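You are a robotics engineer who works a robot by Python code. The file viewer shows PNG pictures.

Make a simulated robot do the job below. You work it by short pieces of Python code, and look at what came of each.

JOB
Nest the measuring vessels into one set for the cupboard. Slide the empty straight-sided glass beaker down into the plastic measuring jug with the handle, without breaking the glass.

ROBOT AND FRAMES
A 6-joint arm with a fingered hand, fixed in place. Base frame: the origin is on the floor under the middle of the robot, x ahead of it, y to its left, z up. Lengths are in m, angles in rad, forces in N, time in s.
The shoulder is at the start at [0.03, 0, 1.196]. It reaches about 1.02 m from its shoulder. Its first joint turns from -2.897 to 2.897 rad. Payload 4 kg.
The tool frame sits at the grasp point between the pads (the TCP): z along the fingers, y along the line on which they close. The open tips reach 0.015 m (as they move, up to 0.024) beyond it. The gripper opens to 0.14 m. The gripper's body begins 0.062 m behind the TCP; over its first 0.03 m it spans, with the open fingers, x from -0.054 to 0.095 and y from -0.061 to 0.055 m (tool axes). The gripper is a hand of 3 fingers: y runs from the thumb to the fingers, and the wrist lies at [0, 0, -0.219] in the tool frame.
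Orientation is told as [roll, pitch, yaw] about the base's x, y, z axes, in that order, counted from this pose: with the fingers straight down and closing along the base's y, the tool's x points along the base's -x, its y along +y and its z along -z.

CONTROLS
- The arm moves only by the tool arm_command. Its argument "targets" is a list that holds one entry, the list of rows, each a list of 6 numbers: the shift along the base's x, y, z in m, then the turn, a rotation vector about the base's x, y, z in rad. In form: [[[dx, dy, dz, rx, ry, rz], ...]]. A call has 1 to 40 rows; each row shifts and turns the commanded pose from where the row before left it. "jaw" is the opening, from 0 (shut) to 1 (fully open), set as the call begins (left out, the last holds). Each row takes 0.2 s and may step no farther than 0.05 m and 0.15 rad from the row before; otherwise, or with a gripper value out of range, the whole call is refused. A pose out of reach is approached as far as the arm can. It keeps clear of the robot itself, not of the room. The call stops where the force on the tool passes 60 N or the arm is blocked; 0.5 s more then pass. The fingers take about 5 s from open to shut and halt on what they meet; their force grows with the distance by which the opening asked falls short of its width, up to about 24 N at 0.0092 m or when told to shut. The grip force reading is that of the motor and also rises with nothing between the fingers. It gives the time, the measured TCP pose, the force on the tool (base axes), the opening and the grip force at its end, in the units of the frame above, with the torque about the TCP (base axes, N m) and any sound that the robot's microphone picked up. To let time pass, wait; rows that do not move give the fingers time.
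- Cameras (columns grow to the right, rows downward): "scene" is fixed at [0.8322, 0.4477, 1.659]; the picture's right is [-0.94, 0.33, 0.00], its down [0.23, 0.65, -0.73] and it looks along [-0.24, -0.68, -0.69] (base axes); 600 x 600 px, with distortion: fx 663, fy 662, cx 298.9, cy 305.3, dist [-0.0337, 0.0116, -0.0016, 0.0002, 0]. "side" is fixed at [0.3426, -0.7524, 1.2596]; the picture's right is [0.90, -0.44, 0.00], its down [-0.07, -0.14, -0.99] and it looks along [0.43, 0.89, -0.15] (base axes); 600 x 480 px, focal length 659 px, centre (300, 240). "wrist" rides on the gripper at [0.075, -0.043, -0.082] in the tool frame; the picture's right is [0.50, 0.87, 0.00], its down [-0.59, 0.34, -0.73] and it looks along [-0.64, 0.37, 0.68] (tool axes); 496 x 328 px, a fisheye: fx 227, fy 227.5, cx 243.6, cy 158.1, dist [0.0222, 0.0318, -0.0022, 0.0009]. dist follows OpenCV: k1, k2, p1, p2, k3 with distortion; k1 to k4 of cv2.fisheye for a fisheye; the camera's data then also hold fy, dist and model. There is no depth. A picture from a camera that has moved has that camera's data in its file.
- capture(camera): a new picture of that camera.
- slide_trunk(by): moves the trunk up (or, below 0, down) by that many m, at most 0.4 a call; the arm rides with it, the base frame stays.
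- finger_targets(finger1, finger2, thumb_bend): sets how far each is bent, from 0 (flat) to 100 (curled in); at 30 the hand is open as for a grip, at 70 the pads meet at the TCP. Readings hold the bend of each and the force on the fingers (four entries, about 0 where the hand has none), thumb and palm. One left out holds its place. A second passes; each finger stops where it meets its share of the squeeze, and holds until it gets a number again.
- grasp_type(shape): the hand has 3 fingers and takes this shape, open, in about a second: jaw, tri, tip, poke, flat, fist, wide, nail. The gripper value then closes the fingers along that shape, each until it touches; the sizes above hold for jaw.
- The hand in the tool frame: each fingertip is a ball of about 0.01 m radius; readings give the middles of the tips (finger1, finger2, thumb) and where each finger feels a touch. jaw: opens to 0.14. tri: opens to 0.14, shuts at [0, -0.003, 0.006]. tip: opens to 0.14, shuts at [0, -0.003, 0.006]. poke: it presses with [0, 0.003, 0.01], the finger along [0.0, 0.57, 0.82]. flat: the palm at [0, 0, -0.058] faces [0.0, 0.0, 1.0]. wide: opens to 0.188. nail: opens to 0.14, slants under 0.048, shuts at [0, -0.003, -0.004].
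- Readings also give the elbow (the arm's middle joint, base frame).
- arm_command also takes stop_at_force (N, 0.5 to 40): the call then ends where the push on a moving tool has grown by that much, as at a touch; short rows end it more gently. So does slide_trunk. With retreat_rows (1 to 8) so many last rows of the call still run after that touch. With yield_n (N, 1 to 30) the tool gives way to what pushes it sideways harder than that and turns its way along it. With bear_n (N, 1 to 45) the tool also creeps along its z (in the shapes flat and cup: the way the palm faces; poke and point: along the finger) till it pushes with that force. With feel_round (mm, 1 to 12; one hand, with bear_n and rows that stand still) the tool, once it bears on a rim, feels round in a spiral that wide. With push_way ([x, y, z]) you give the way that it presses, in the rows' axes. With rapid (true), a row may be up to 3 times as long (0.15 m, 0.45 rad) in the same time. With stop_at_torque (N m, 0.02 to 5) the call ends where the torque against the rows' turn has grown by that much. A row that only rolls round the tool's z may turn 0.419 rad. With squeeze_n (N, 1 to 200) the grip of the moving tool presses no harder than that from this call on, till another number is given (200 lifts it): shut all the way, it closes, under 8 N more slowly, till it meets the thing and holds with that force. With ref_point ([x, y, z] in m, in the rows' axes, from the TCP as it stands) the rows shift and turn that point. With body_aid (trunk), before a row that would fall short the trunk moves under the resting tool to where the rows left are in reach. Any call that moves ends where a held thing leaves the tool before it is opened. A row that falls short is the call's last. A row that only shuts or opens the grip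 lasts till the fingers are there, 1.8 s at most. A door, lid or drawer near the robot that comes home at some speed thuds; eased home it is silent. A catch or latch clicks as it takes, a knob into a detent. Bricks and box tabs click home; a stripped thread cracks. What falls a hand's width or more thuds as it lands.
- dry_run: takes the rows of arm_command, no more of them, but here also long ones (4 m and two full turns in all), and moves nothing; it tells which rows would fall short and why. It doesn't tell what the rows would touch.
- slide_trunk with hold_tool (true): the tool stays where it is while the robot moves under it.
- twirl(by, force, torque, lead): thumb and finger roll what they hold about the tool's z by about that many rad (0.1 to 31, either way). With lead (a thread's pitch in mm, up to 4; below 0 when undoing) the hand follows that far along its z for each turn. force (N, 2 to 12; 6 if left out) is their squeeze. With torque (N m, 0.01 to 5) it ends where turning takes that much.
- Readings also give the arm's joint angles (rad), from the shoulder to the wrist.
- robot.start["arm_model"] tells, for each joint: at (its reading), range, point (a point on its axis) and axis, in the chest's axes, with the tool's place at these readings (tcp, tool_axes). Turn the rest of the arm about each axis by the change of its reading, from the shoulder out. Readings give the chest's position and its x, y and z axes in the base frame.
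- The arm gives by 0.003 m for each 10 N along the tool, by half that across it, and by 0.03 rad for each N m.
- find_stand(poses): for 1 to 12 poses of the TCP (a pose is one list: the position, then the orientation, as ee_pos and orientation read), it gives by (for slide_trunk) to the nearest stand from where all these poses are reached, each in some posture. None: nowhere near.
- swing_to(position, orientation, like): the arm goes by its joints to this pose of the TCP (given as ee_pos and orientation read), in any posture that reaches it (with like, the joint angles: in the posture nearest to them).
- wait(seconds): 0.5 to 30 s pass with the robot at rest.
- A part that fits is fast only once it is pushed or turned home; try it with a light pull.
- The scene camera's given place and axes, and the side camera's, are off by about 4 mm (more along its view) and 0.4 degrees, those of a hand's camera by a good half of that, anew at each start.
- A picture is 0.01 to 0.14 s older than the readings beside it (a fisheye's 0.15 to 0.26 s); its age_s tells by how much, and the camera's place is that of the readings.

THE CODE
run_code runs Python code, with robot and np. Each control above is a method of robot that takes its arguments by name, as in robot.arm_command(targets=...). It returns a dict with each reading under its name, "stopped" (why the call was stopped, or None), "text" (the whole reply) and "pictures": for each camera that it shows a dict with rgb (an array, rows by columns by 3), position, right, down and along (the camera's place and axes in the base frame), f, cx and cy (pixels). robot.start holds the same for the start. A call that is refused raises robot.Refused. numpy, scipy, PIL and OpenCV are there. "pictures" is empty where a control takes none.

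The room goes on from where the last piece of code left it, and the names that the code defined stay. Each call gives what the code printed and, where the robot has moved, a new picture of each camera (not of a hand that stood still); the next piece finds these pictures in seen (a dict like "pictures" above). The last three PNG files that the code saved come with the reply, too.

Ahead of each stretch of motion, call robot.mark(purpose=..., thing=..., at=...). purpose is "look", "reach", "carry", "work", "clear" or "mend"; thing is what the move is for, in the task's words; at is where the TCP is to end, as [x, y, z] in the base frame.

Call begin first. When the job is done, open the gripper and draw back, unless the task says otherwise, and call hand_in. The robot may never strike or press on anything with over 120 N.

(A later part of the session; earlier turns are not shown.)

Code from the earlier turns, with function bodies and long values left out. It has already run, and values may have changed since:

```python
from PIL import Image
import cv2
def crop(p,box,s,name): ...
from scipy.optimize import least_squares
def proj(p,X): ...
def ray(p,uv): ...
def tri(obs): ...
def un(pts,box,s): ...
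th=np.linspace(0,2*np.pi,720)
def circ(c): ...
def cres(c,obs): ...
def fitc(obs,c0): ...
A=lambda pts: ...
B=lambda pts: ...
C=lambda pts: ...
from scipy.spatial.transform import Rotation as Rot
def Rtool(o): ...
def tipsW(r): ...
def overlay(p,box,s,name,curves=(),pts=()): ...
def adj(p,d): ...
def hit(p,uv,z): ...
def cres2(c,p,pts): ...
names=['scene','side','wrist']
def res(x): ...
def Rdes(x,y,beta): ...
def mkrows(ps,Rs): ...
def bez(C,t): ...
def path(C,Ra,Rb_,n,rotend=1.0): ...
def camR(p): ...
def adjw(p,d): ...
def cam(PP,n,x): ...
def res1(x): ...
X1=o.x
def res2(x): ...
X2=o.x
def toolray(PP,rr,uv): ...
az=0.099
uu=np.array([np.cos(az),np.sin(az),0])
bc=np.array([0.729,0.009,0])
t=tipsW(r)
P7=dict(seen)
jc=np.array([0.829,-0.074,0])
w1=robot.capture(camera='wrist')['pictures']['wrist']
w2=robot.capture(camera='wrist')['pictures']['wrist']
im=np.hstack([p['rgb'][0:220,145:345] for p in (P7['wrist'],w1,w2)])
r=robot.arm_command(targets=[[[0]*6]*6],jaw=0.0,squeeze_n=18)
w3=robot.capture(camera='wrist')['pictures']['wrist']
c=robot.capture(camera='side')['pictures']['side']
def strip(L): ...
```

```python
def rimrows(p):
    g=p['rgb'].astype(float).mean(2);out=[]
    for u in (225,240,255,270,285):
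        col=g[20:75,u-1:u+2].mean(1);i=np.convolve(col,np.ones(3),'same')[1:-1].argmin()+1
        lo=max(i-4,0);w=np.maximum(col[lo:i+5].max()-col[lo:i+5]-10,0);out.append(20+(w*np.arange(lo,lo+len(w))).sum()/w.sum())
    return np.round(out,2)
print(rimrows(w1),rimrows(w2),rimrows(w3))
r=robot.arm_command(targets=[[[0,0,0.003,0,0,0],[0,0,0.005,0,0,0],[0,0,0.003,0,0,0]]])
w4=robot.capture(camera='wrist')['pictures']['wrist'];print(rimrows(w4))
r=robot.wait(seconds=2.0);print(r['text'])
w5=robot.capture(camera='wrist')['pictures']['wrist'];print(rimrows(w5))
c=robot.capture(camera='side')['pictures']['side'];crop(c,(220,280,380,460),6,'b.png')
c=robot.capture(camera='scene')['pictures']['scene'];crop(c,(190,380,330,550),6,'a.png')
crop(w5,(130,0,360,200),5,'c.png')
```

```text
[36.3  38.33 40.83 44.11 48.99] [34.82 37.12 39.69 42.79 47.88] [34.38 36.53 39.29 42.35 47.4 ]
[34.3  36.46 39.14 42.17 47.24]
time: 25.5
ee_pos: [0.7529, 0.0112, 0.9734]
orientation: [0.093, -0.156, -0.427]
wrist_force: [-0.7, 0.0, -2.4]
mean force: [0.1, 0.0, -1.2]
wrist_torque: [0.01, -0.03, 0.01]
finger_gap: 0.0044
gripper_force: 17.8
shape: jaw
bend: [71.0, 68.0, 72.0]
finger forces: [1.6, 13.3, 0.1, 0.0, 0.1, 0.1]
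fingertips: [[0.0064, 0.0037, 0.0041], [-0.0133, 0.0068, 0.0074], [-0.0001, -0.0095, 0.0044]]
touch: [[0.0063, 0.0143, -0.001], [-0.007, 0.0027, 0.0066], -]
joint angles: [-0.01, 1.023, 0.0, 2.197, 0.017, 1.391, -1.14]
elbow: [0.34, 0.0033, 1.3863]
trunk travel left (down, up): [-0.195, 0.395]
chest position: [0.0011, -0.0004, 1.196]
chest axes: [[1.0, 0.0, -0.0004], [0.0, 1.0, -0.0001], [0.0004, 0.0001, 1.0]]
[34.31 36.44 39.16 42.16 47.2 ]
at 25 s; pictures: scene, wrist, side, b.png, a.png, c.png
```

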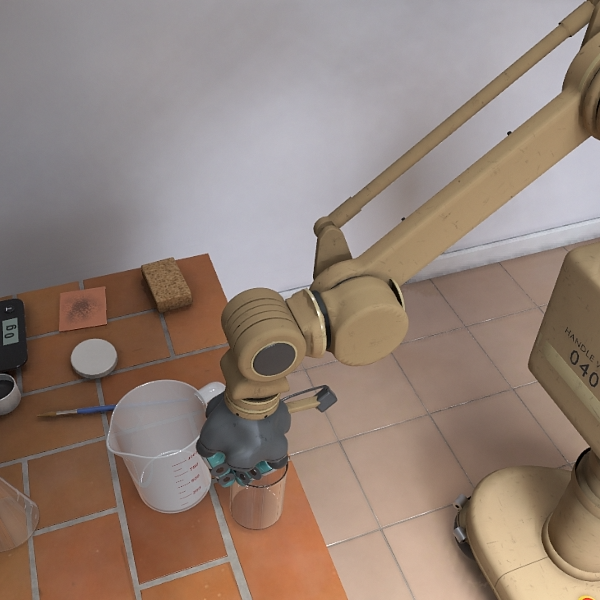

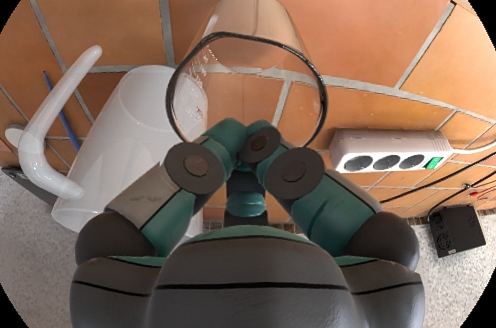

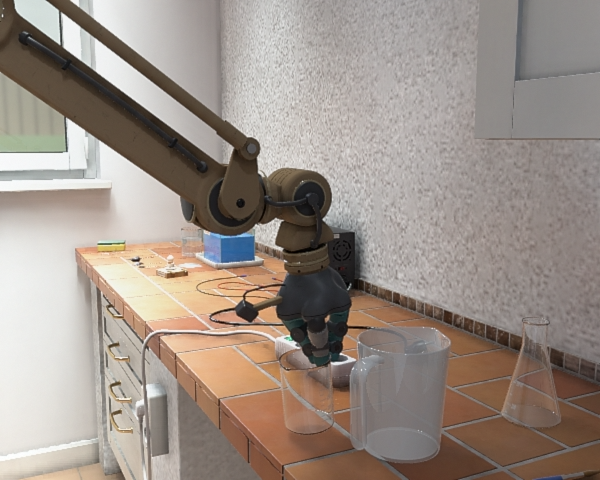

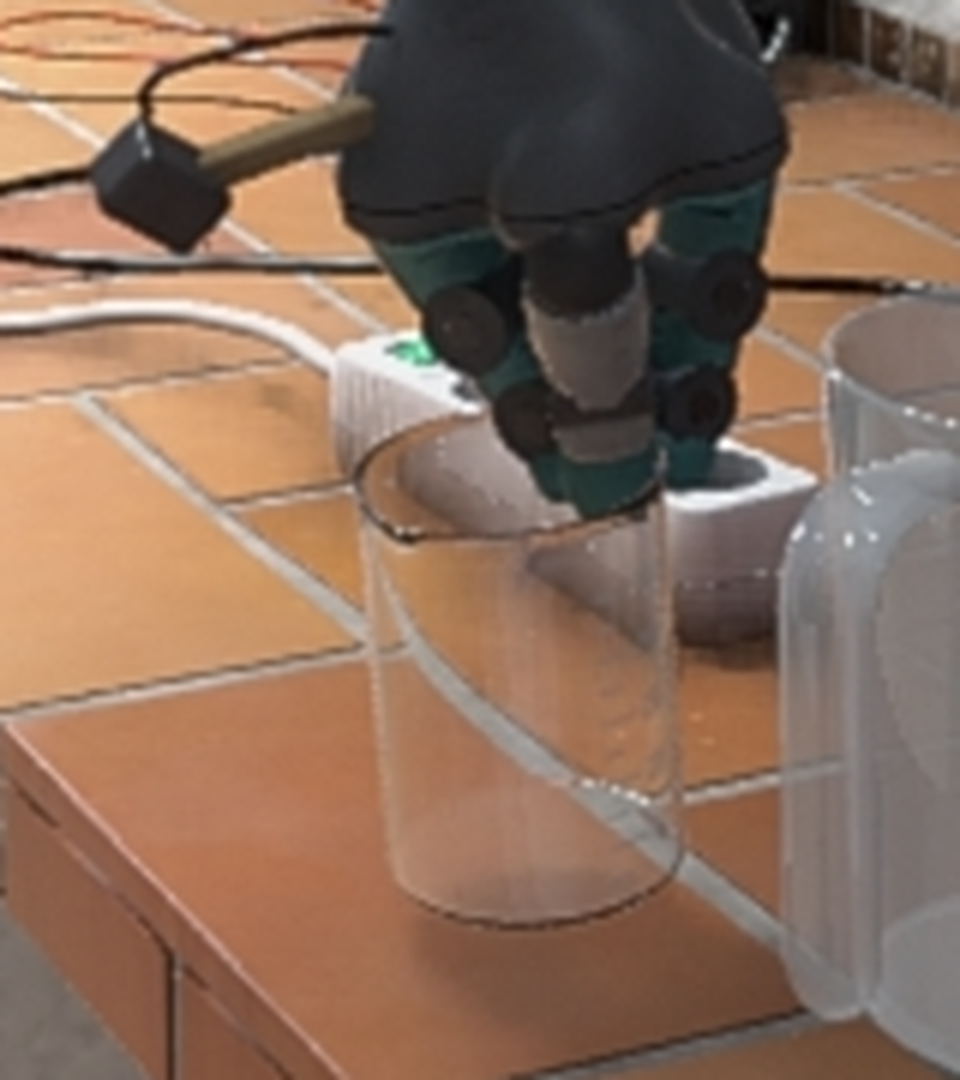

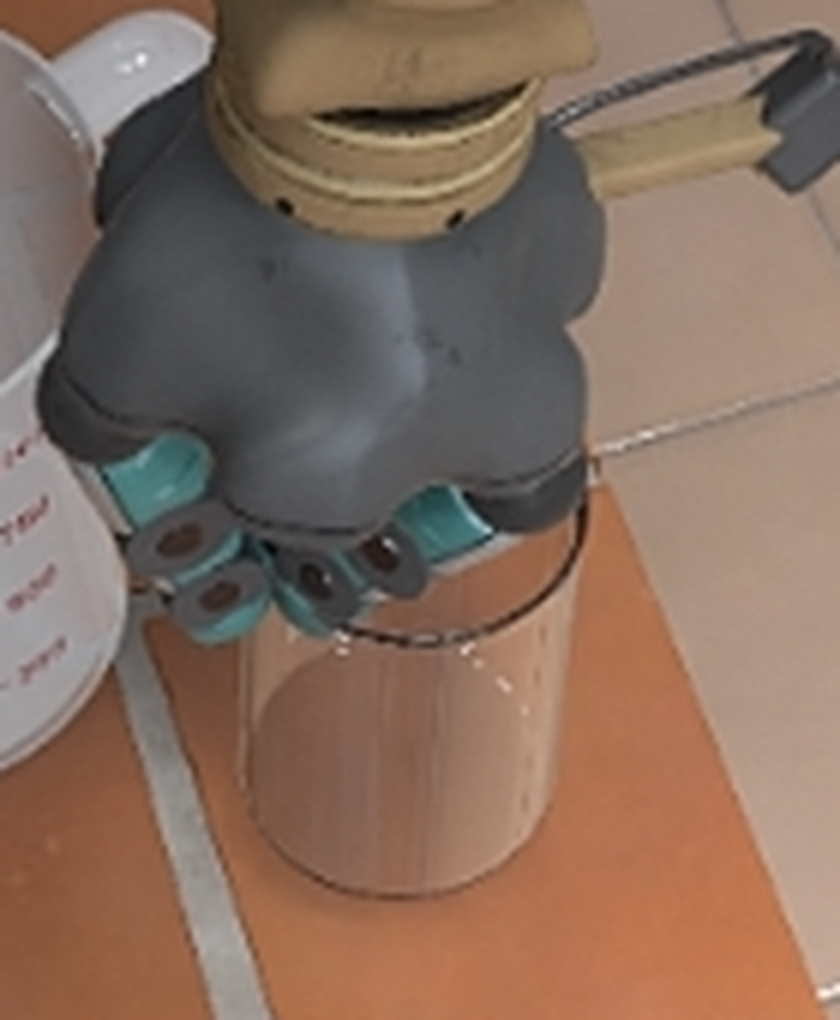

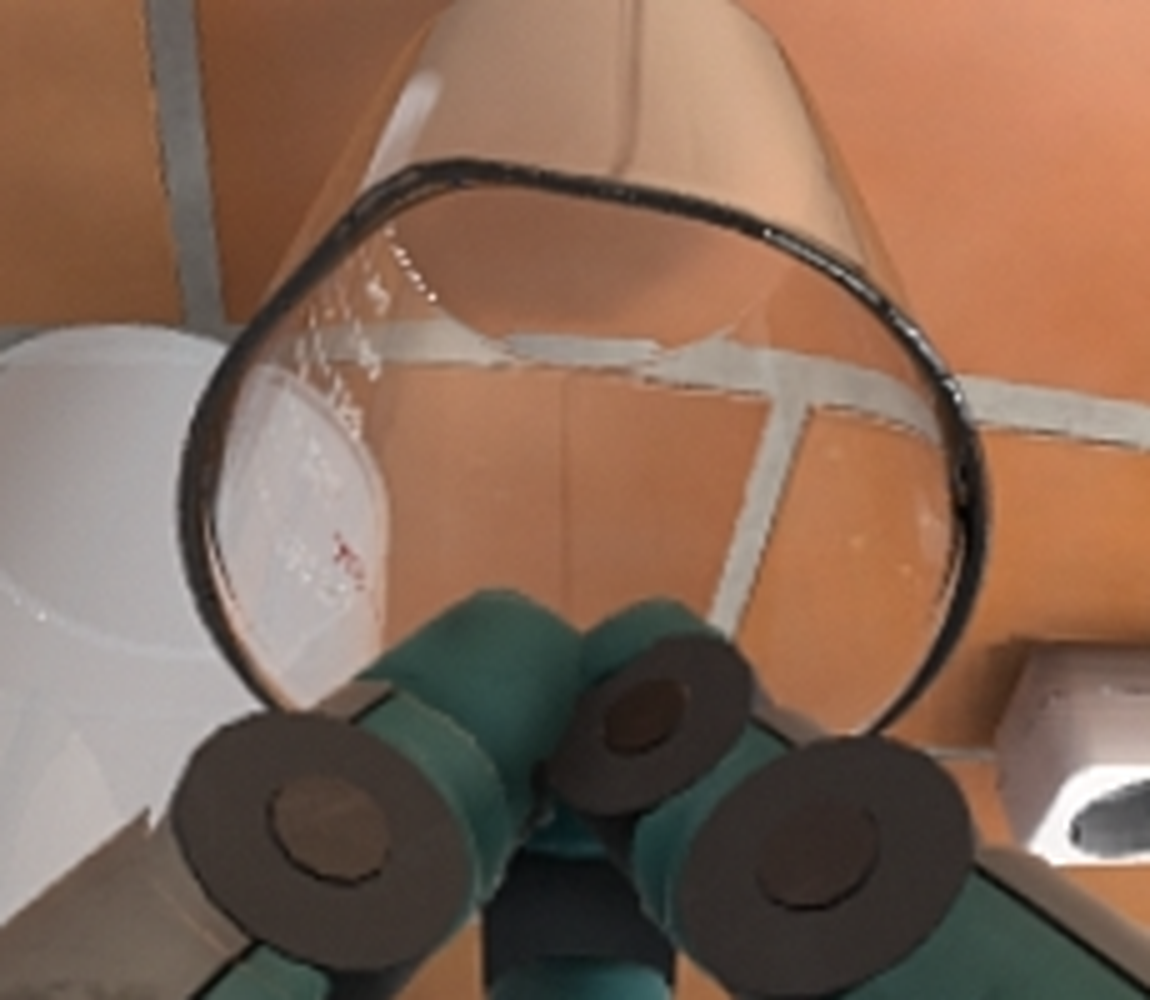

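```python
P9=dict(seen);r9=r
def circ3(c,ax,rad):
    a=np.cross(ax,[0,1,0]);a/=np.linalg.norm(a);b=np.cross(ax,a)
    return c+rad*(np.outer(np.cos(th),a)+np.outer(np.sin(th),b))
def curveres(p,Cv,pts):
    q=proj(p,Cv);r=[]
    for u in pts:
        d=np.linalg.norm((q[1:]+q[:-1])/2-u,axis=1);i=d.argmin();t=q[i+1]-q[i];t/=np.linalg.norm(t)
        r.append(t[0]*(u-q[i])[1]-t[1]*(u-q[i])[0])
    return r
rimo={'side':un([(356,485),(385,442),(440,415),(490,536),(550,530),(640,502)],(220,280),6),'scene':un([(350,632),(420,641),(490,627),(550,588),(580,540)],(190,380),6)}
boto={'side':un([(420,905),(470,922),(530,926),(600,913),(655,890)],(220,280),6),'scene':un([(280,852),(330,884),(395,896),(460,884),(510,857)],(190,380),6)}
def axis(x): a=np.array([x[3],x[4],1]);return a/np.linalg.norm(a)
def rb(x):
    ax=axis(x);r=[]
    for n in rimo:
        c=cam(P9,n,X1);r+=curveres(c,circ3(x[:3],ax,.0346),rimo[n])+curveres(c,circ3(x[:3]-.0935*ax,ax,.0335),boto[n])
    return r
o=least_squares(rb,[.728,.009,.97,-.08,0],x_scale=[.01,.01,.01,.1,.1]);print(o.x.round(4),o.fun.round(1))
ax=axis(o.x);tp=np.array(r9['ee_pos']);rim_rel=o.x[:3]-tp+[-.0007,-.0008,.001];bot_rel=rim_rel-.095*ax
print(rim_rel.round(4),bot_rel.round(4),np.degrees(np.arccos(ax[2])))
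# silhouette points of the hand in its plane of symmetry (u, height from TCP)
vv=np.array([-uu[1],uu[0],0]);c=cam(P9,'side',X1)
for nm,uv in dict(cam_low=(183,252),f2_pip=(762,292),f2_base=(775,185)).items():
    d=ray(c,un([uv],(220,280),6))[0];t=((tp-c['position'])@vv)/(d@vv);X=c['position']+t*d-tp;print(nm,round(X@uu,4),round(X[2],4))
```

```text
[ 0.7286  0.009   0.9698 -0.097  -0.0423] [ 0.   0.2  1.   0.1 -0.   0.5  0.4  0.2  0.1 -0.2  0.2  0.3  0.  -0.
  0.1  0.2  0.4  0.1 -0.3 -0.4  0. ]
[-0.025  -0.003  -0.0026] [-0.0158  0.001  -0.0971] 6.0442737060284415
cam_low -0.1063 0.0587
f2_pip 0.0445 0.0271
f2_base 0.0479 0.0521
at 25 s; pictures: none, as the robot has not moved
```

```python
Rnow=Rot.from_euler('xyz',r9['orientation'])
rim_h=Rnow.inv().apply(rim_rel);bot_h=Rnow.inv().apply(bot_rel);ax_h=Rnow.inv().apply(ax)
az2=np.radians(19);u2=np.array([np.cos(az2),np.sin(az2),0]);v2=np.array([-u2[1],u2[0],0])
def Rlean(t):
    R=Rot.from_euler('z',az2-az)*Rnow;a=R.apply(ax_h);w=-np.sin(t)*u2+[0,0,np.cos(t)]
    return Rot.from_rotvec(np.cross(a,w))*R
Rtop=Rlean(0.10);Rend=Rlean(0.045)
gt=jc+0.010*u2+[0,0,1.115];ge=jc+0.0115*u2+[0,0,0.957]
up=np.array([0,0,1.])
C_=[tp,tp+0.10*up,tp+0.19*up,tp+0.17*up+[0.01,-0.01,0],gt+0.03*up+[-0.012,0.012,0],gt]
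ps,Rs=path(C_,Rnow,Rtop,22)
for p,R in zip(ps,Rs):
    b=p+R.apply(bot_h);d=np.hypot(*(b-jc)[:2]);gapr=max(abs(d-0.059)-0.037,0);gapz=max(b[2]-0.004-1.006,0)
    print(p.round(3),round(np.hypot(gapr,gapz),3));assert np.hypot(gapr,gapz)>0.012
dr=robot.dry_run(targets=[mkrows(ps+[(gt+ge)/2,ge],Rs+[Rlean(.07),Rend])]);print(dr['text'])
if dr['text'].startswith('every row'):
    robot.mark(purpose='carry',thing='glass beaker',at=ge.tolist())
    r=robot.arm_command(targets=[mkrows(ps,Rs)]);print(r['text'],gt,Rtop.as_euler('xyz'))
```

```text
[0.753 0.011 0.973] 0.03
[0.753 0.011 0.975] 0.03
[0.753 0.011 0.98 ] 0.03
[0.753 0.011 0.987] 0.03
[0.753 0.011 0.997] 0.03
[0.753 0.011 1.009] 0.029
[0.753 0.011 1.022] 0.029
[0.753 0.011 1.037] 0.028
[0.754 0.011 1.054] 0.028
[0.754 0.01  1.071] 0.026
[0.756 0.008 1.089] 0.024
[0.758 0.006 1.107] 0.02
[7.640e-01 1.000e-03 1.123e+00] 0.02
[ 0.773 -0.008  1.135] 0.028
[ 0.785 -0.02   1.14 ] 0.033
[ 0.797 -0.031  1.139] 0.032
[ 0.808 -0.041  1.137] 0.03
[ 0.817 -0.051  1.133] 0.026
[ 0.825 -0.058  1.129] 0.022
[ 0.832 -0.064  1.125] 0.02
[ 0.836 -0.068  1.12 ] 0.019
[ 0.838 -0.07   1.116] 0.018
[ 0.838 -0.071  1.115] 0.018
every row is in reach
fingertips at the last pose, as now bent (base frame): [[0.833, -0.065, 0.952], [0.854, -0.066, 0.951], [0.838, -0.079, 0.952]]
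time: 30.1
ee_pos: [0.8375, -0.071, 1.1139]
orientation: [0.065, -0.171, -0.2]
wrist_force: [-0.3, -0.3, -0.9]
wrist_torque: [-0.02, -0.06, 0.01]
finger_gap: 0.0044
gripper_force: 18.1
shape: jaw
bend: [71.0, 68.0, 72.0]
finger forces: [1.5, 13.3, 0.0, 0.1, 0.3, 0.0]
fingertips: [[0.0064, 0.0037, 0.0041], [-0.0133, 0.0068, 0.0074], [-0.0001, -0.0095, 0.0044]]
touch: [[0.0074, 0.014, -0.0013], [-0.0065, 0.003, 0.0076], -]
joint angles: [0.101, 1.175, 0.0, 1.588, 0.049, 1.395, -1.48]
elbow: [0.3658, -0.0328, 1.3355]
joints allow a turn about the tool's z of: [4.363, -1.396]
trunk travel left (down, up): [-0.195, 0.395]
chest position: [0.001, -0.0005, 1.196]
chest axes: [[1.0, 0.0, -0.0003], [0.0, 1.0, 0.0], [0.0003, 0.0, 1.0]] [ 0.83845519 -0.07074432  1.115     ] [ 0.06454571 -0.17178708 -0.19297587]
at 30 s; pictures: scene, wrist, side
```

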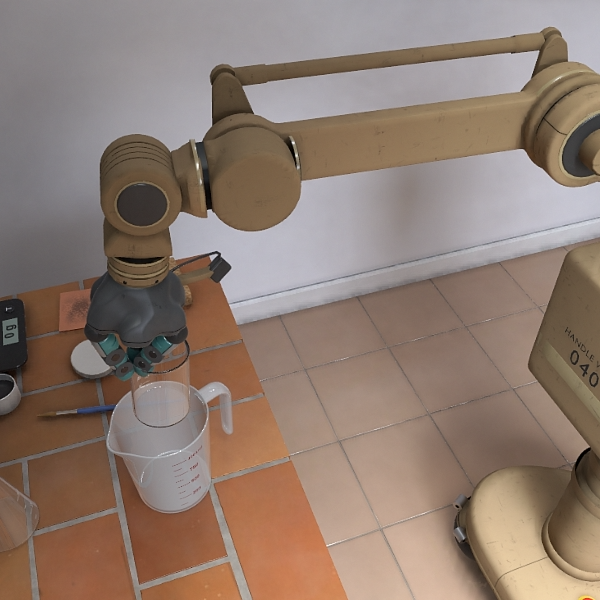

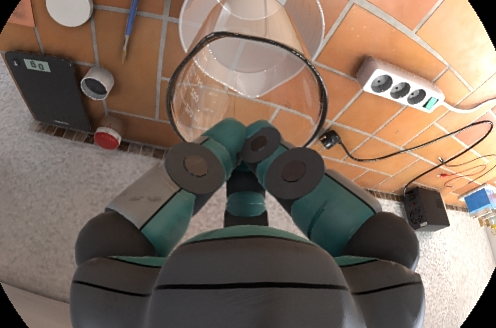

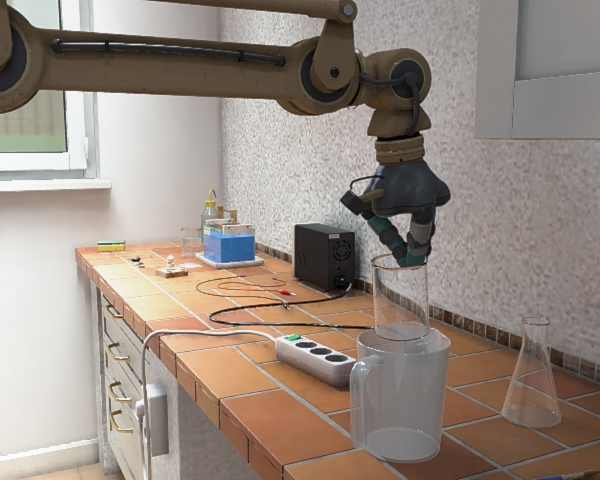

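```python
P10=dict(seen);r10=r
print(rimrows(P10['wrist']))
off=np.array([.0007,.0008,-.001])
def pred(r):
    R=Rot.from_euler('xyz',r['orientation']);p=np.array(r['ee_pos'])+off;a=R.apply(ax_h)
    return [circ3(p+R.apply(rim_h),a,.0346),circ3(p+R.apply(bot_h),a,.0335),circ([*(jc+off)[:2],1.0046,.0589]),circ([*(jc+off)[:2],.860,.05])]
cs=pred(r)
overlay(cam(P10,'scene',X1),(70,290,260,530),4,'a.png',cs);overlay(cam(P10,'side',X1),(320,200,480,475),4,'b.png',cs);overlay(cam(P10,'wrist',X2),(130,0,360,200),5,'c.png',cs)
```

```text
[33.77 35.56 38.18 41.47 46.98]
at 30 s; pictures: a.png, b.png, c.png
```

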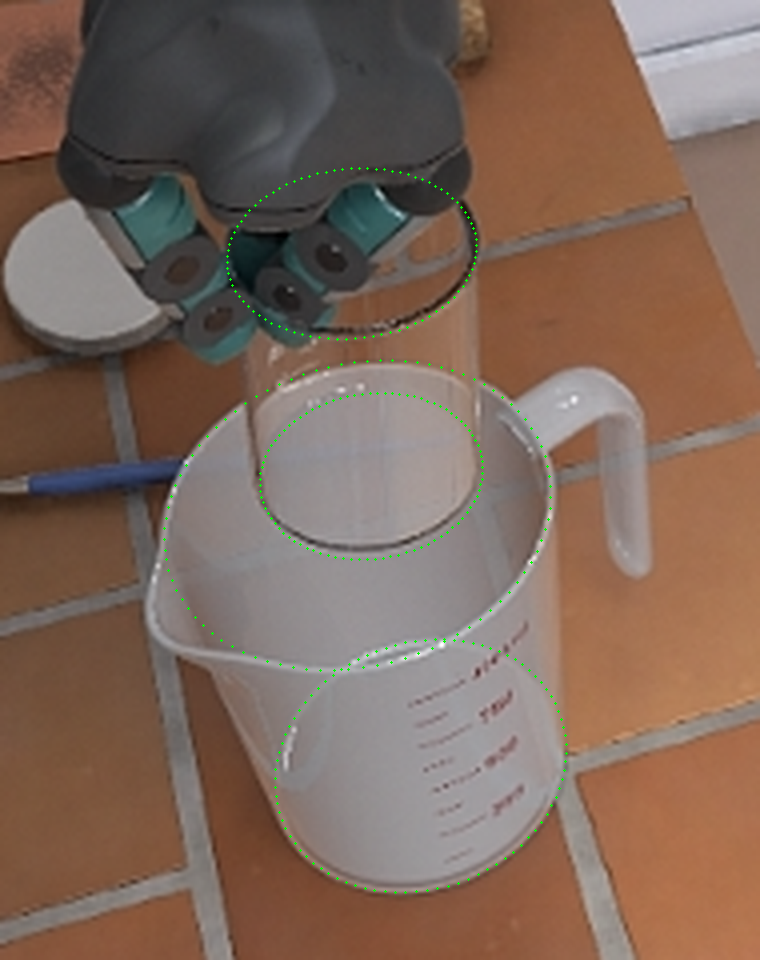

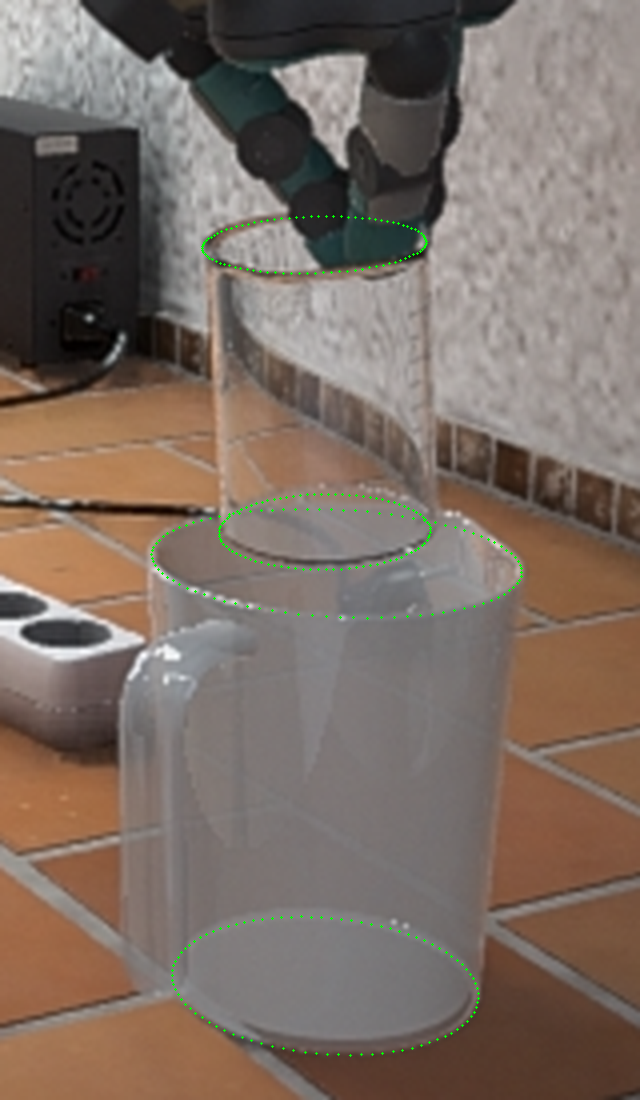

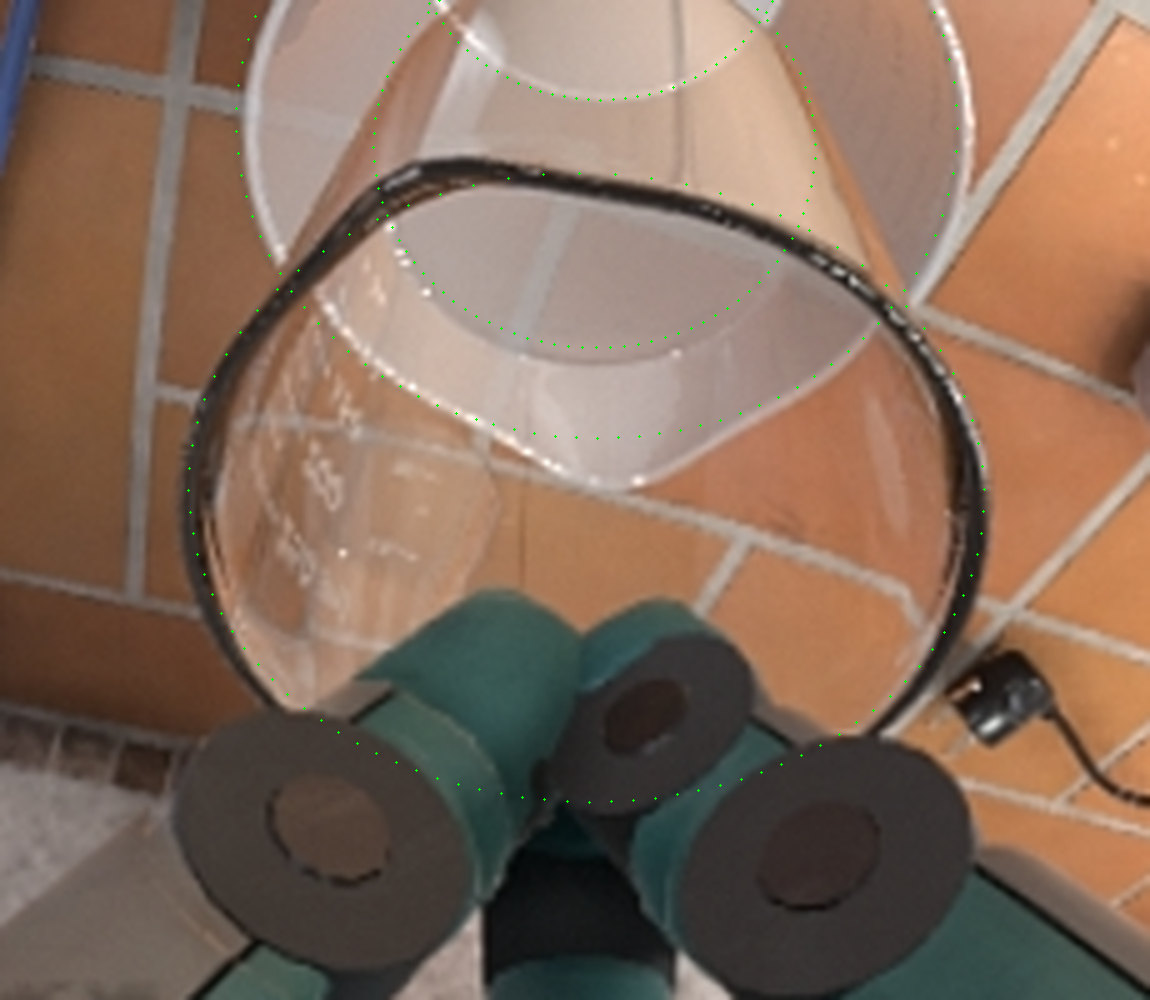

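```python
pc=np.array(r['ee_pos']);gm=jc+0.013*u2+0.0005*v2+[0,0,1.022]
ps,Rs=path([pc,gm],Rot.from_euler('xyz',r['orientation']),Rend,9)
rows=mkrows(ps,Rs)
dr=robot.dry_run(targets=[rows+[[0,0,-0.033,0,0,0]]*2]);print(dr['text'])
if dr['text'].startswith('every row'):
    r=robot.arm_command(targets=[rows]);print(r['text'],gm)
    e_=gm-np.array(r['ee_pos'])
    if r['stopped'] is None and np.linalg.norm(e_)<0.003:
        r=robot.arm_command(targets=[[[0,0,-0.005,0,0,0]]*10],stop_at_force=2.5);print(r['text'])
cs=pred(r);PP={n:robot.capture(camera=n)['pictures'][n] for n in names}
overlay(cam(PP,'scene',X1),(70,310,260,530),5,'a.png',[]);overlay(cam(PP,'side',X1),(320,270,480,475),5,'b.png',cs[:2]);overlay(cam(PP,'wrist',X2),(60,0,440,260),3,'c.png',[])
```

```text
every row is in reach
fingertips at the last pose, as now bent (base frame): [[0.835, -0.064, 0.952], [0.856, -0.064, 0.951], [0.84, -0.078, 0.952]]
time: 32.7
ee_pos: [0.8408, -0.0695, 1.0232]
orientation: [0.032, -0.124, -0.184]
wrist_force: [-0.1, 0.5, -0.9]
wrist_torque: [0.01, -0.01, -0.01]
finger_gap: 0.0044
gripper_force: 18.1
shape: jaw
bend: [71.0, 68.0, 72.0]
finger forces: [1.7, 13.5, 0.1, 0.0, 0.1, 0.1]
fingertips: [[0.0064, 0.0037, 0.0041], [-0.0133, 0.0068, 0.0074], [-0.0001, -0.0095, 0.0044]]
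touch: [[0.0071, 0.0146, -0.001], [-0.0066, 0.0026, 0.0067], -]
joint angles: [0.091, 1.321, 0.0, 1.705, 0.023, 1.445, -1.484]
elbow: [0.3821, -0.0322, 1.2867]
joints allow a turn about the tool's z of: [4.363, -1.396]
trunk travel left (down, up): [-0.195, 0.395]
chest position: [0.0011, -0.0005, 1.196]
chest axes: [[1.0, 0.0, -0.0004], [0.0, 1.0, 0.0], [0.0004, 0.0, 1.0]] [ 0.84112896 -0.06929485  1.022     ]
time: 35.1
ee_pos: [0.8411, -0.0696, 0.9731]
orientation: [0.032, -0.124, -0.184]
wrist_force: [-0.3, 0.4, -1.5]
wrist_torque: [0.01, 0.01, 0.03]
finger_gap: 0.0044
gripper_force: 18.0
shape: jaw
bend: [71.0, 68.0, 72.0]
finger forces: [1.7, 13.6, 0.0, 0.0, 0.2, 0.0]
fingertips: [[0.0064, 0.0037, 0.0041], [-0.0133, 0.0068, 0.0074], [-0.0001, -0.0095, 0.0044]]
touch: [[0.0076, 0.0142, -0.0013], [-0.007, 0.0029, 0.0064], -]
joint angles: [0.091, 1.386, 0.0, 1.785, 0.023, 1.443, -1.482]
elbow: [0.3876, -0.0321, 1.2661]
joints allow a turn about the tool's z of: [4.363, -1.396]
trunk travel left (down, up): [-0.195, 0.395]
chest position: [0.0013, -0.0005, 1.196]
chest axes: [[1.0, 0.0, -0.0006], [0.0, 1.0, 0.0], [0.0006, 0.0, 1.0]]
at 35 s; pictures: scene, wrist, side, a.png, b.png, c.png
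```

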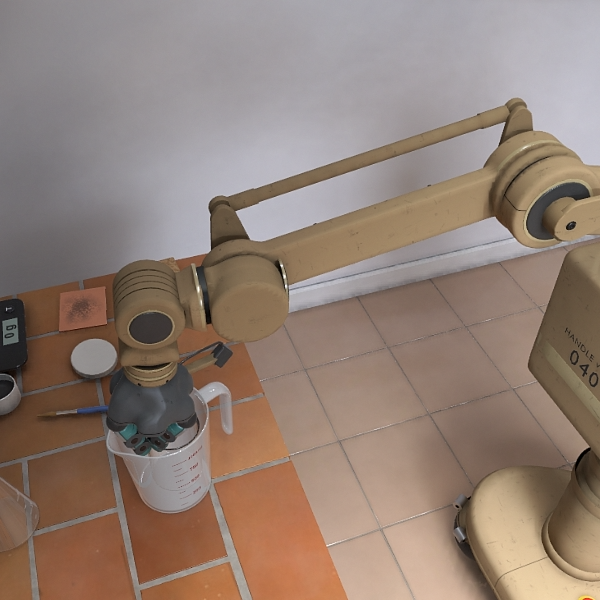

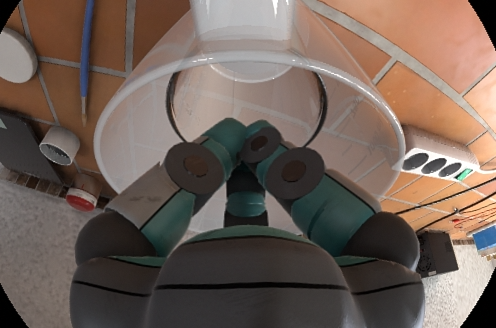

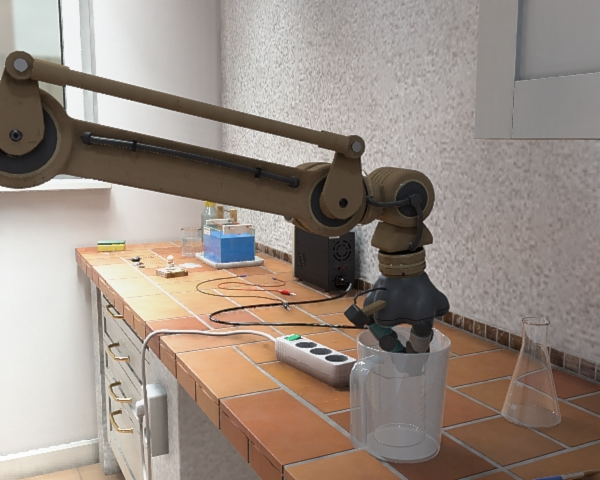

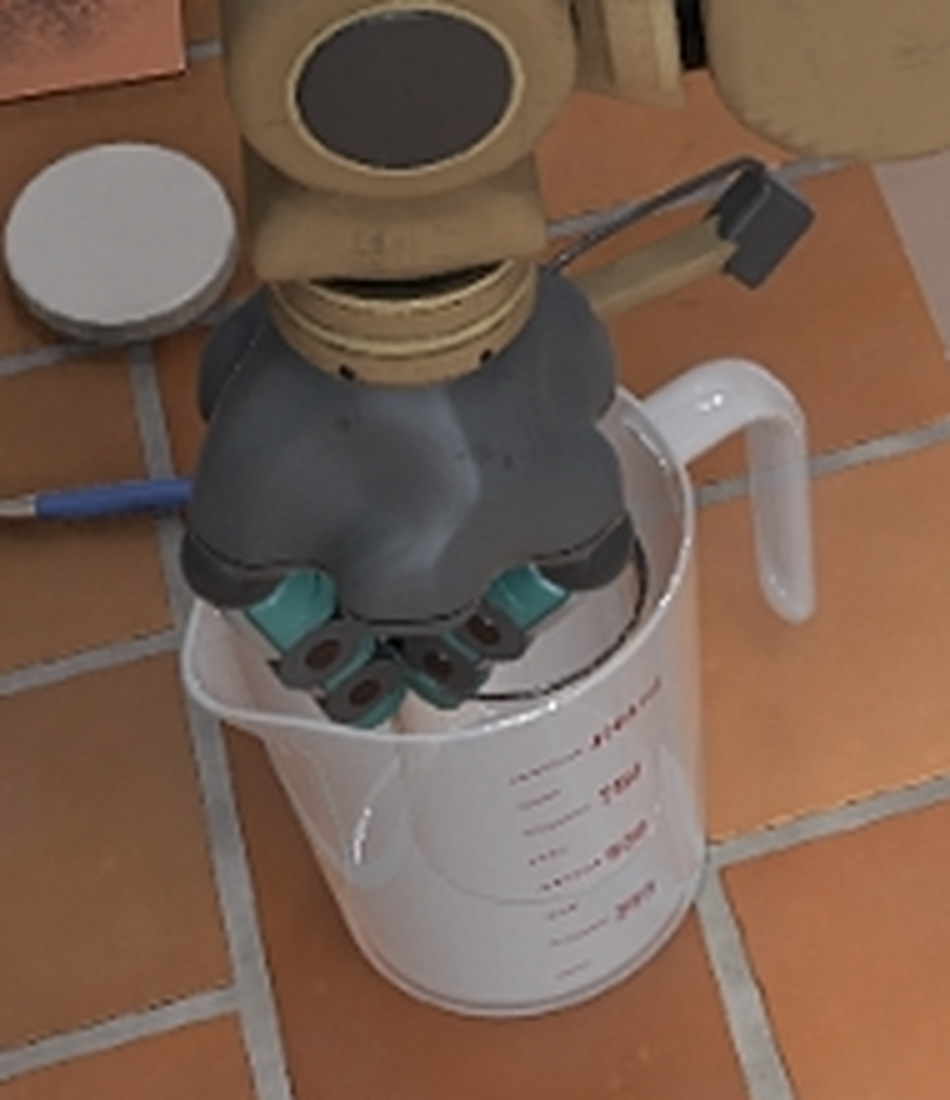

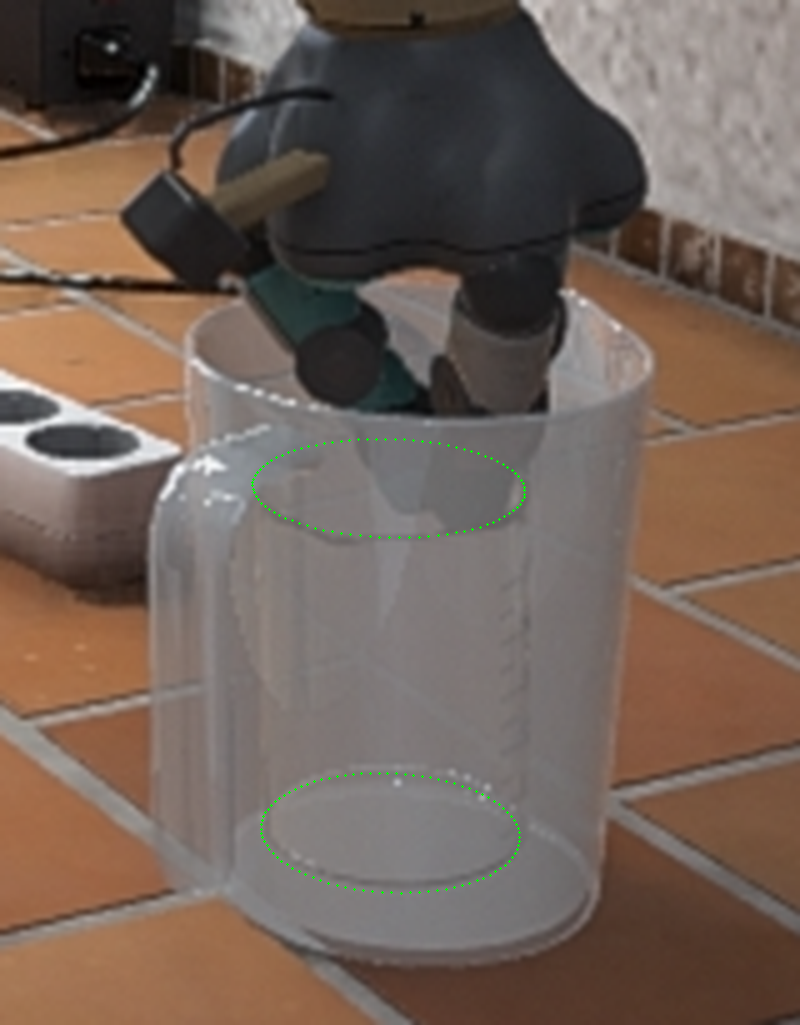

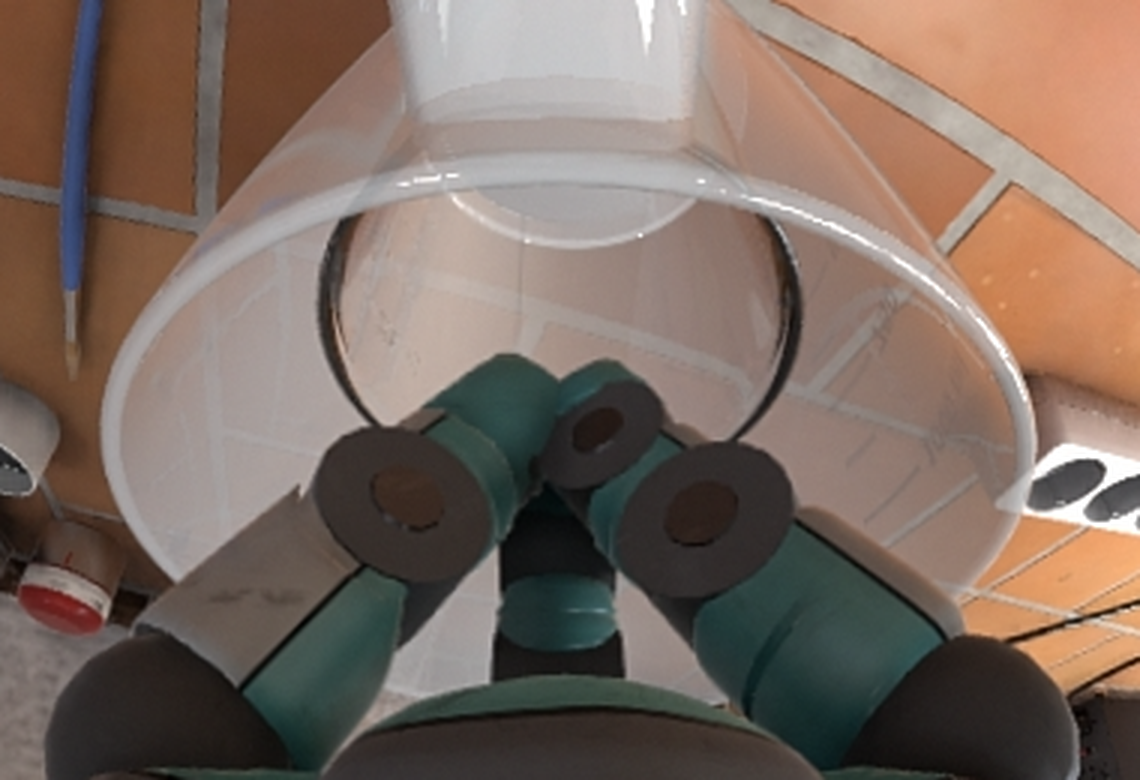

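```python
r=robot.arm_command(targets=[[[0,0,-0.003,0,0,0]]*2+[[0,0,-0.002,0,0,0]]+[[0,0,-0.001,0,0,0]]*9],stop_at_force=2.0);print(r['text'])
r=robot.wait(seconds=0.6);print(r['text'])
def views():
    PP={n:robot.capture(camera=n)['pictures'][n] for n in names}
    overlay(cam(PP,'scene',X1),(70,310,260,530),5,'a.png',[]);overlay(cam(PP,'side',X1),(320,270,480,475),5,'b.png',[]);overlay(cam(PP,'wrist',X2),(60,0,440,260),3,'c.png',[])
    return PP
P11=views()
```

```text
time: 38.0
ee_pos: [0.8407, -0.0703, 0.9598]
orientation: [0.032, -0.122, -0.184]
wrist_force: [0.2, 0.0, 0.5]
wrist_torque: [0.02, 0.03, 0.02]
finger_gap: 0.0044
gripper_force: 18.0
shape: jaw
bend: [71.0, 68.0, 72.0]
finger forces: [2.0, 13.5, 0.0, 0.1, 0.0, 0.1]
fingertips: [[0.0064, 0.0037, 0.0041], [-0.0133, 0.0068, 0.0074], [-0.0001, -0.0095, 0.0044]]
touch: [[0.0075, 0.0136, -0.0013], [-0.0067, 0.0032, 0.0072], -]
joint angles: [0.091, 1.412, 0.0, 1.803, 0.021, 1.445, -1.484]
elbow: [0.3869, -0.0331, 1.2545]
joints allow a turn about the tool's z of: [4.363, -1.396]
trunk travel left (down, up): [-0.195, 0.395]
chest position: [0.0011, -0.0004, 1.196]
chest axes: [[1.0, 0.0, -0.0004], [0.0, 1.0, -0.0001], [0.0004, 0.0001, 1.0]]
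stopped in row 12: the force on the tool changed by as much as was asked; the commanded pose now lies on the row's line, as far along as the tool got
time: 38.6
ee_pos: [0.8407, -0.0703, 0.9597]
orientation: [0.032, -0.122, -0.184]
wrist_force: [-0.6, -0.8, 0.7]
mean force: [0.03, -0.35, -0.2]
wrist_torque: [0.02, 0.01, 0.0]
finger_gap: 0.0044
gripper_force: 17.6
shape: jaw
bend: [71.0, 68.0, 72.0]
finger forces: [1.9, 13.4, 0.0, 0.0, 0.1, 0.0]
fingertips: [[0.0064, 0.0037, 0.0041], [-0.0133, 0.0068, 0.0074], [-0.0001, -0.0095, 0.0044]]
touch: [[0.0074, 0.0138, -0.0009], [-0.0066, 0.0026, 0.0076], -]
joint angles: [0.091, 1.412, 0.0, 1.803, 0.021, 1.445, -1.484]
elbow: [0.3869, -0.0331, 1.2545]
trunk travel left (down, up): [-0.195, 0.395]
chest position: [0.0011, -0.0005, 1.196]
chest axes: [[1.0, 0.0, -0.0004], [0.0, 1.0, 0.0], [0.0004, 0.0, 1.0]]
at 39 s; pictures: scene, wrist, side, a.png, b.png, c.png
```

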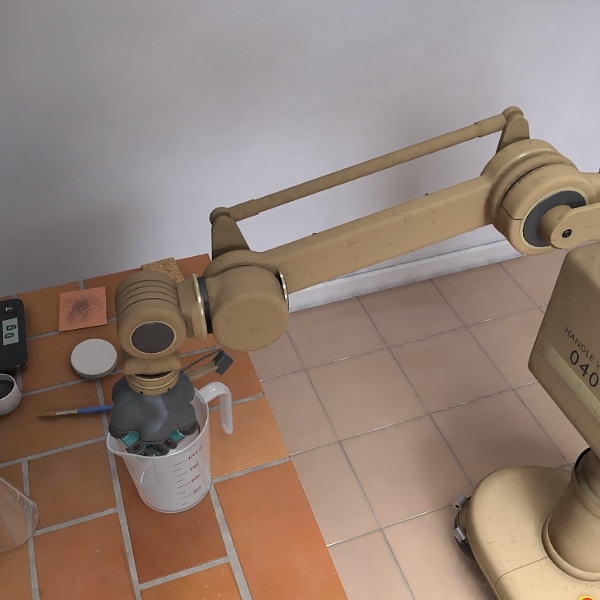

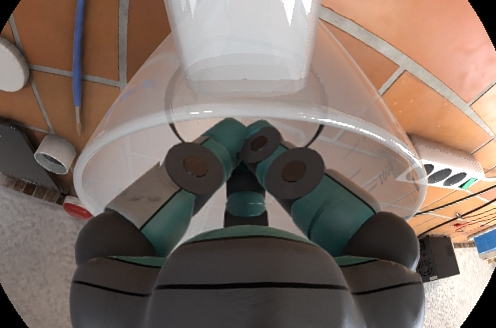

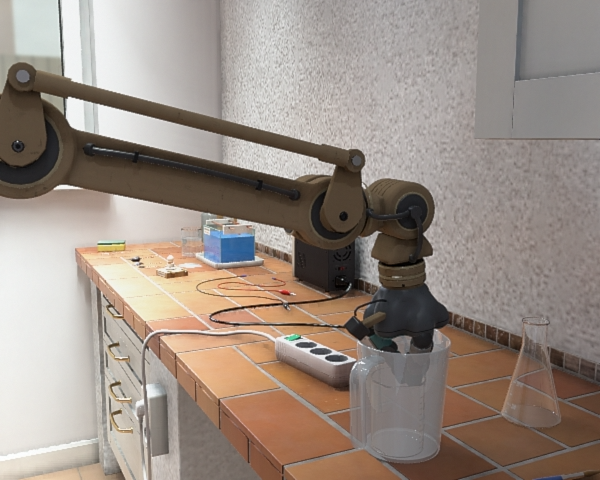

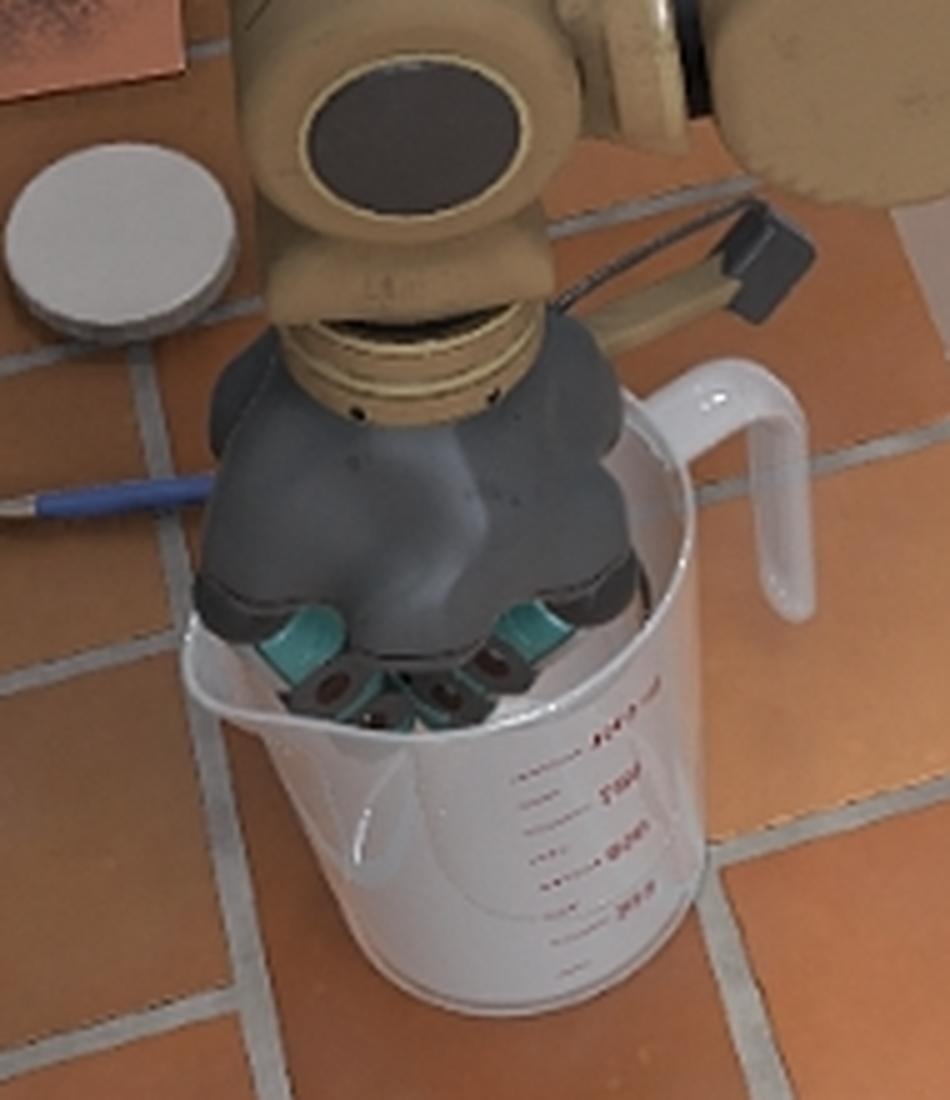

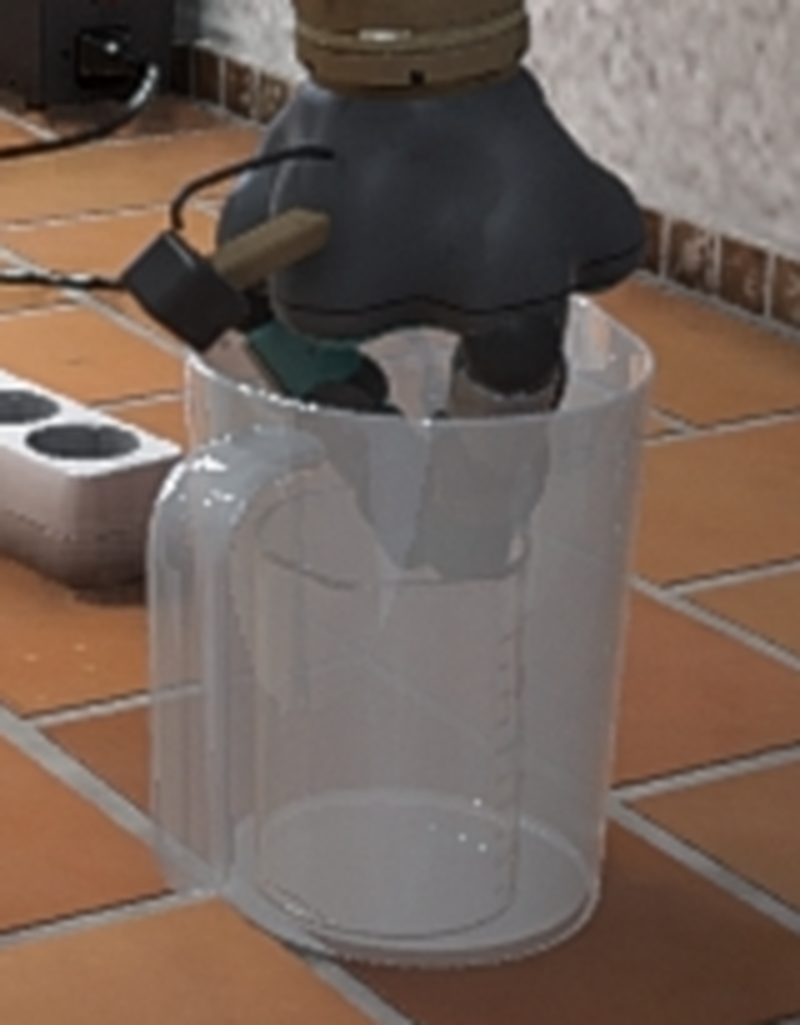

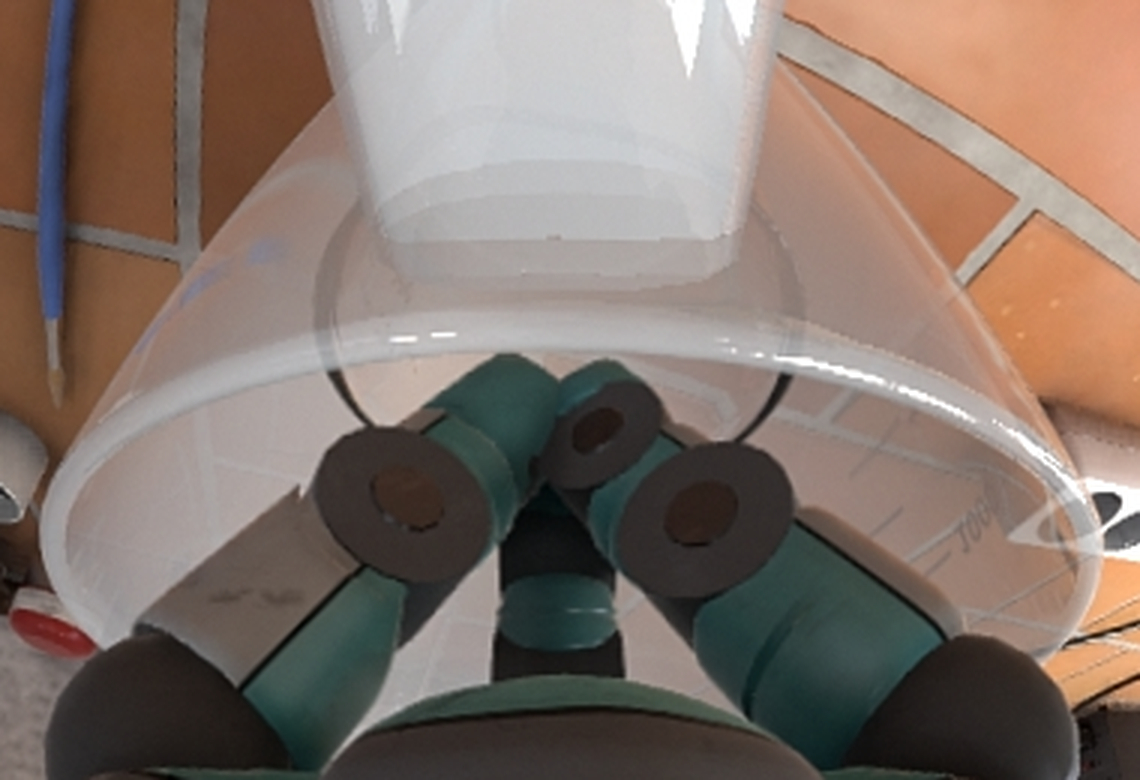

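```python
gclear=np.array([0.70,-0.10,1.17])
robot.mark(purpose='clear',thing='glass beaker',at=gclear.tolist())
r=robot.finger_targets(finger2=65);print(r['text'])
r=robot.wait(seconds=0.8);print(r['text'])
P12=views()
```

```text
time: 39.7
ee_pos: [0.8406, -0.0703, 0.96]
orientation: [0.032, -0.122, -0.184]
wrist_force: [0.9, -0.1, 0.1]
mean force: [-0.14, -0.22, 0.16]
wrist_torque: [-0.04, 0.02, -0.01]
finger_gap: 0.003
gripper_force: 0.2
shape: fingers
bend: [71.0, 57.0, 72.0]
finger forces: [0.2, 0.1, 0.0, 0.1, 0.0, 0.0]
fingertips: [[0.0088, 0.0056, 0.0046], [-0.0198, 0.0111, 0.0115], [0.0001, -0.0096, 0.0049]]
joint angles: [0.091, 1.41, 0.0, 1.803, 0.021, 1.445, -1.484]
elbow: [0.3869, -0.0331, 1.2545]
trunk travel left (down, up): [-0.195, 0.395]
chest position: [0.001, -0.0005, 1.196]
chest axes: [[1.0, 0.0, -0.0003], [0.0, 1.0, 0.0], [0.0003, 0.0, 1.0]]
time: 40.5
ee_pos: [0.8406, -0.0703, 0.96]
orientation: [0.032, -0.122, -0.184]
wrist_force: [-1.0, 0.6, 0.3]
mean force: [-0.43, -0.19, 0.66]
wrist_torque: [0.03, -0.01, -0.01]
finger_gap: 0.003
gripper_force: 0.1
shape: fingers
bend: [71.0, 57.0, 73.0]
finger forces: [0.4, 0.1, 0.0, 0.0, 0.0, 0.0]
fingertips: [[0.0088, 0.0056, 0.0046], [-0.0198, 0.0111, 0.0115], [0.0001, -0.0096, 0.0049]]
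joint angles: [0.091, 1.41, 0.0, 1.803, 0.021, 1.445, -1.484]
elbow: [0.3869, -0.0331, 1.2545]
trunk travel left (down, up): [-0.195, 0.395]
chest position: [0.001, -0.0005, 1.196]
chest axes: [[1.0, 0.0, -0.0003], [0.0, 1.0, 0.0], [0.0003, 0.0, 1.0]]
at 41 s; pictures: scene, wrist, side, a.png, b.png, c.png
```

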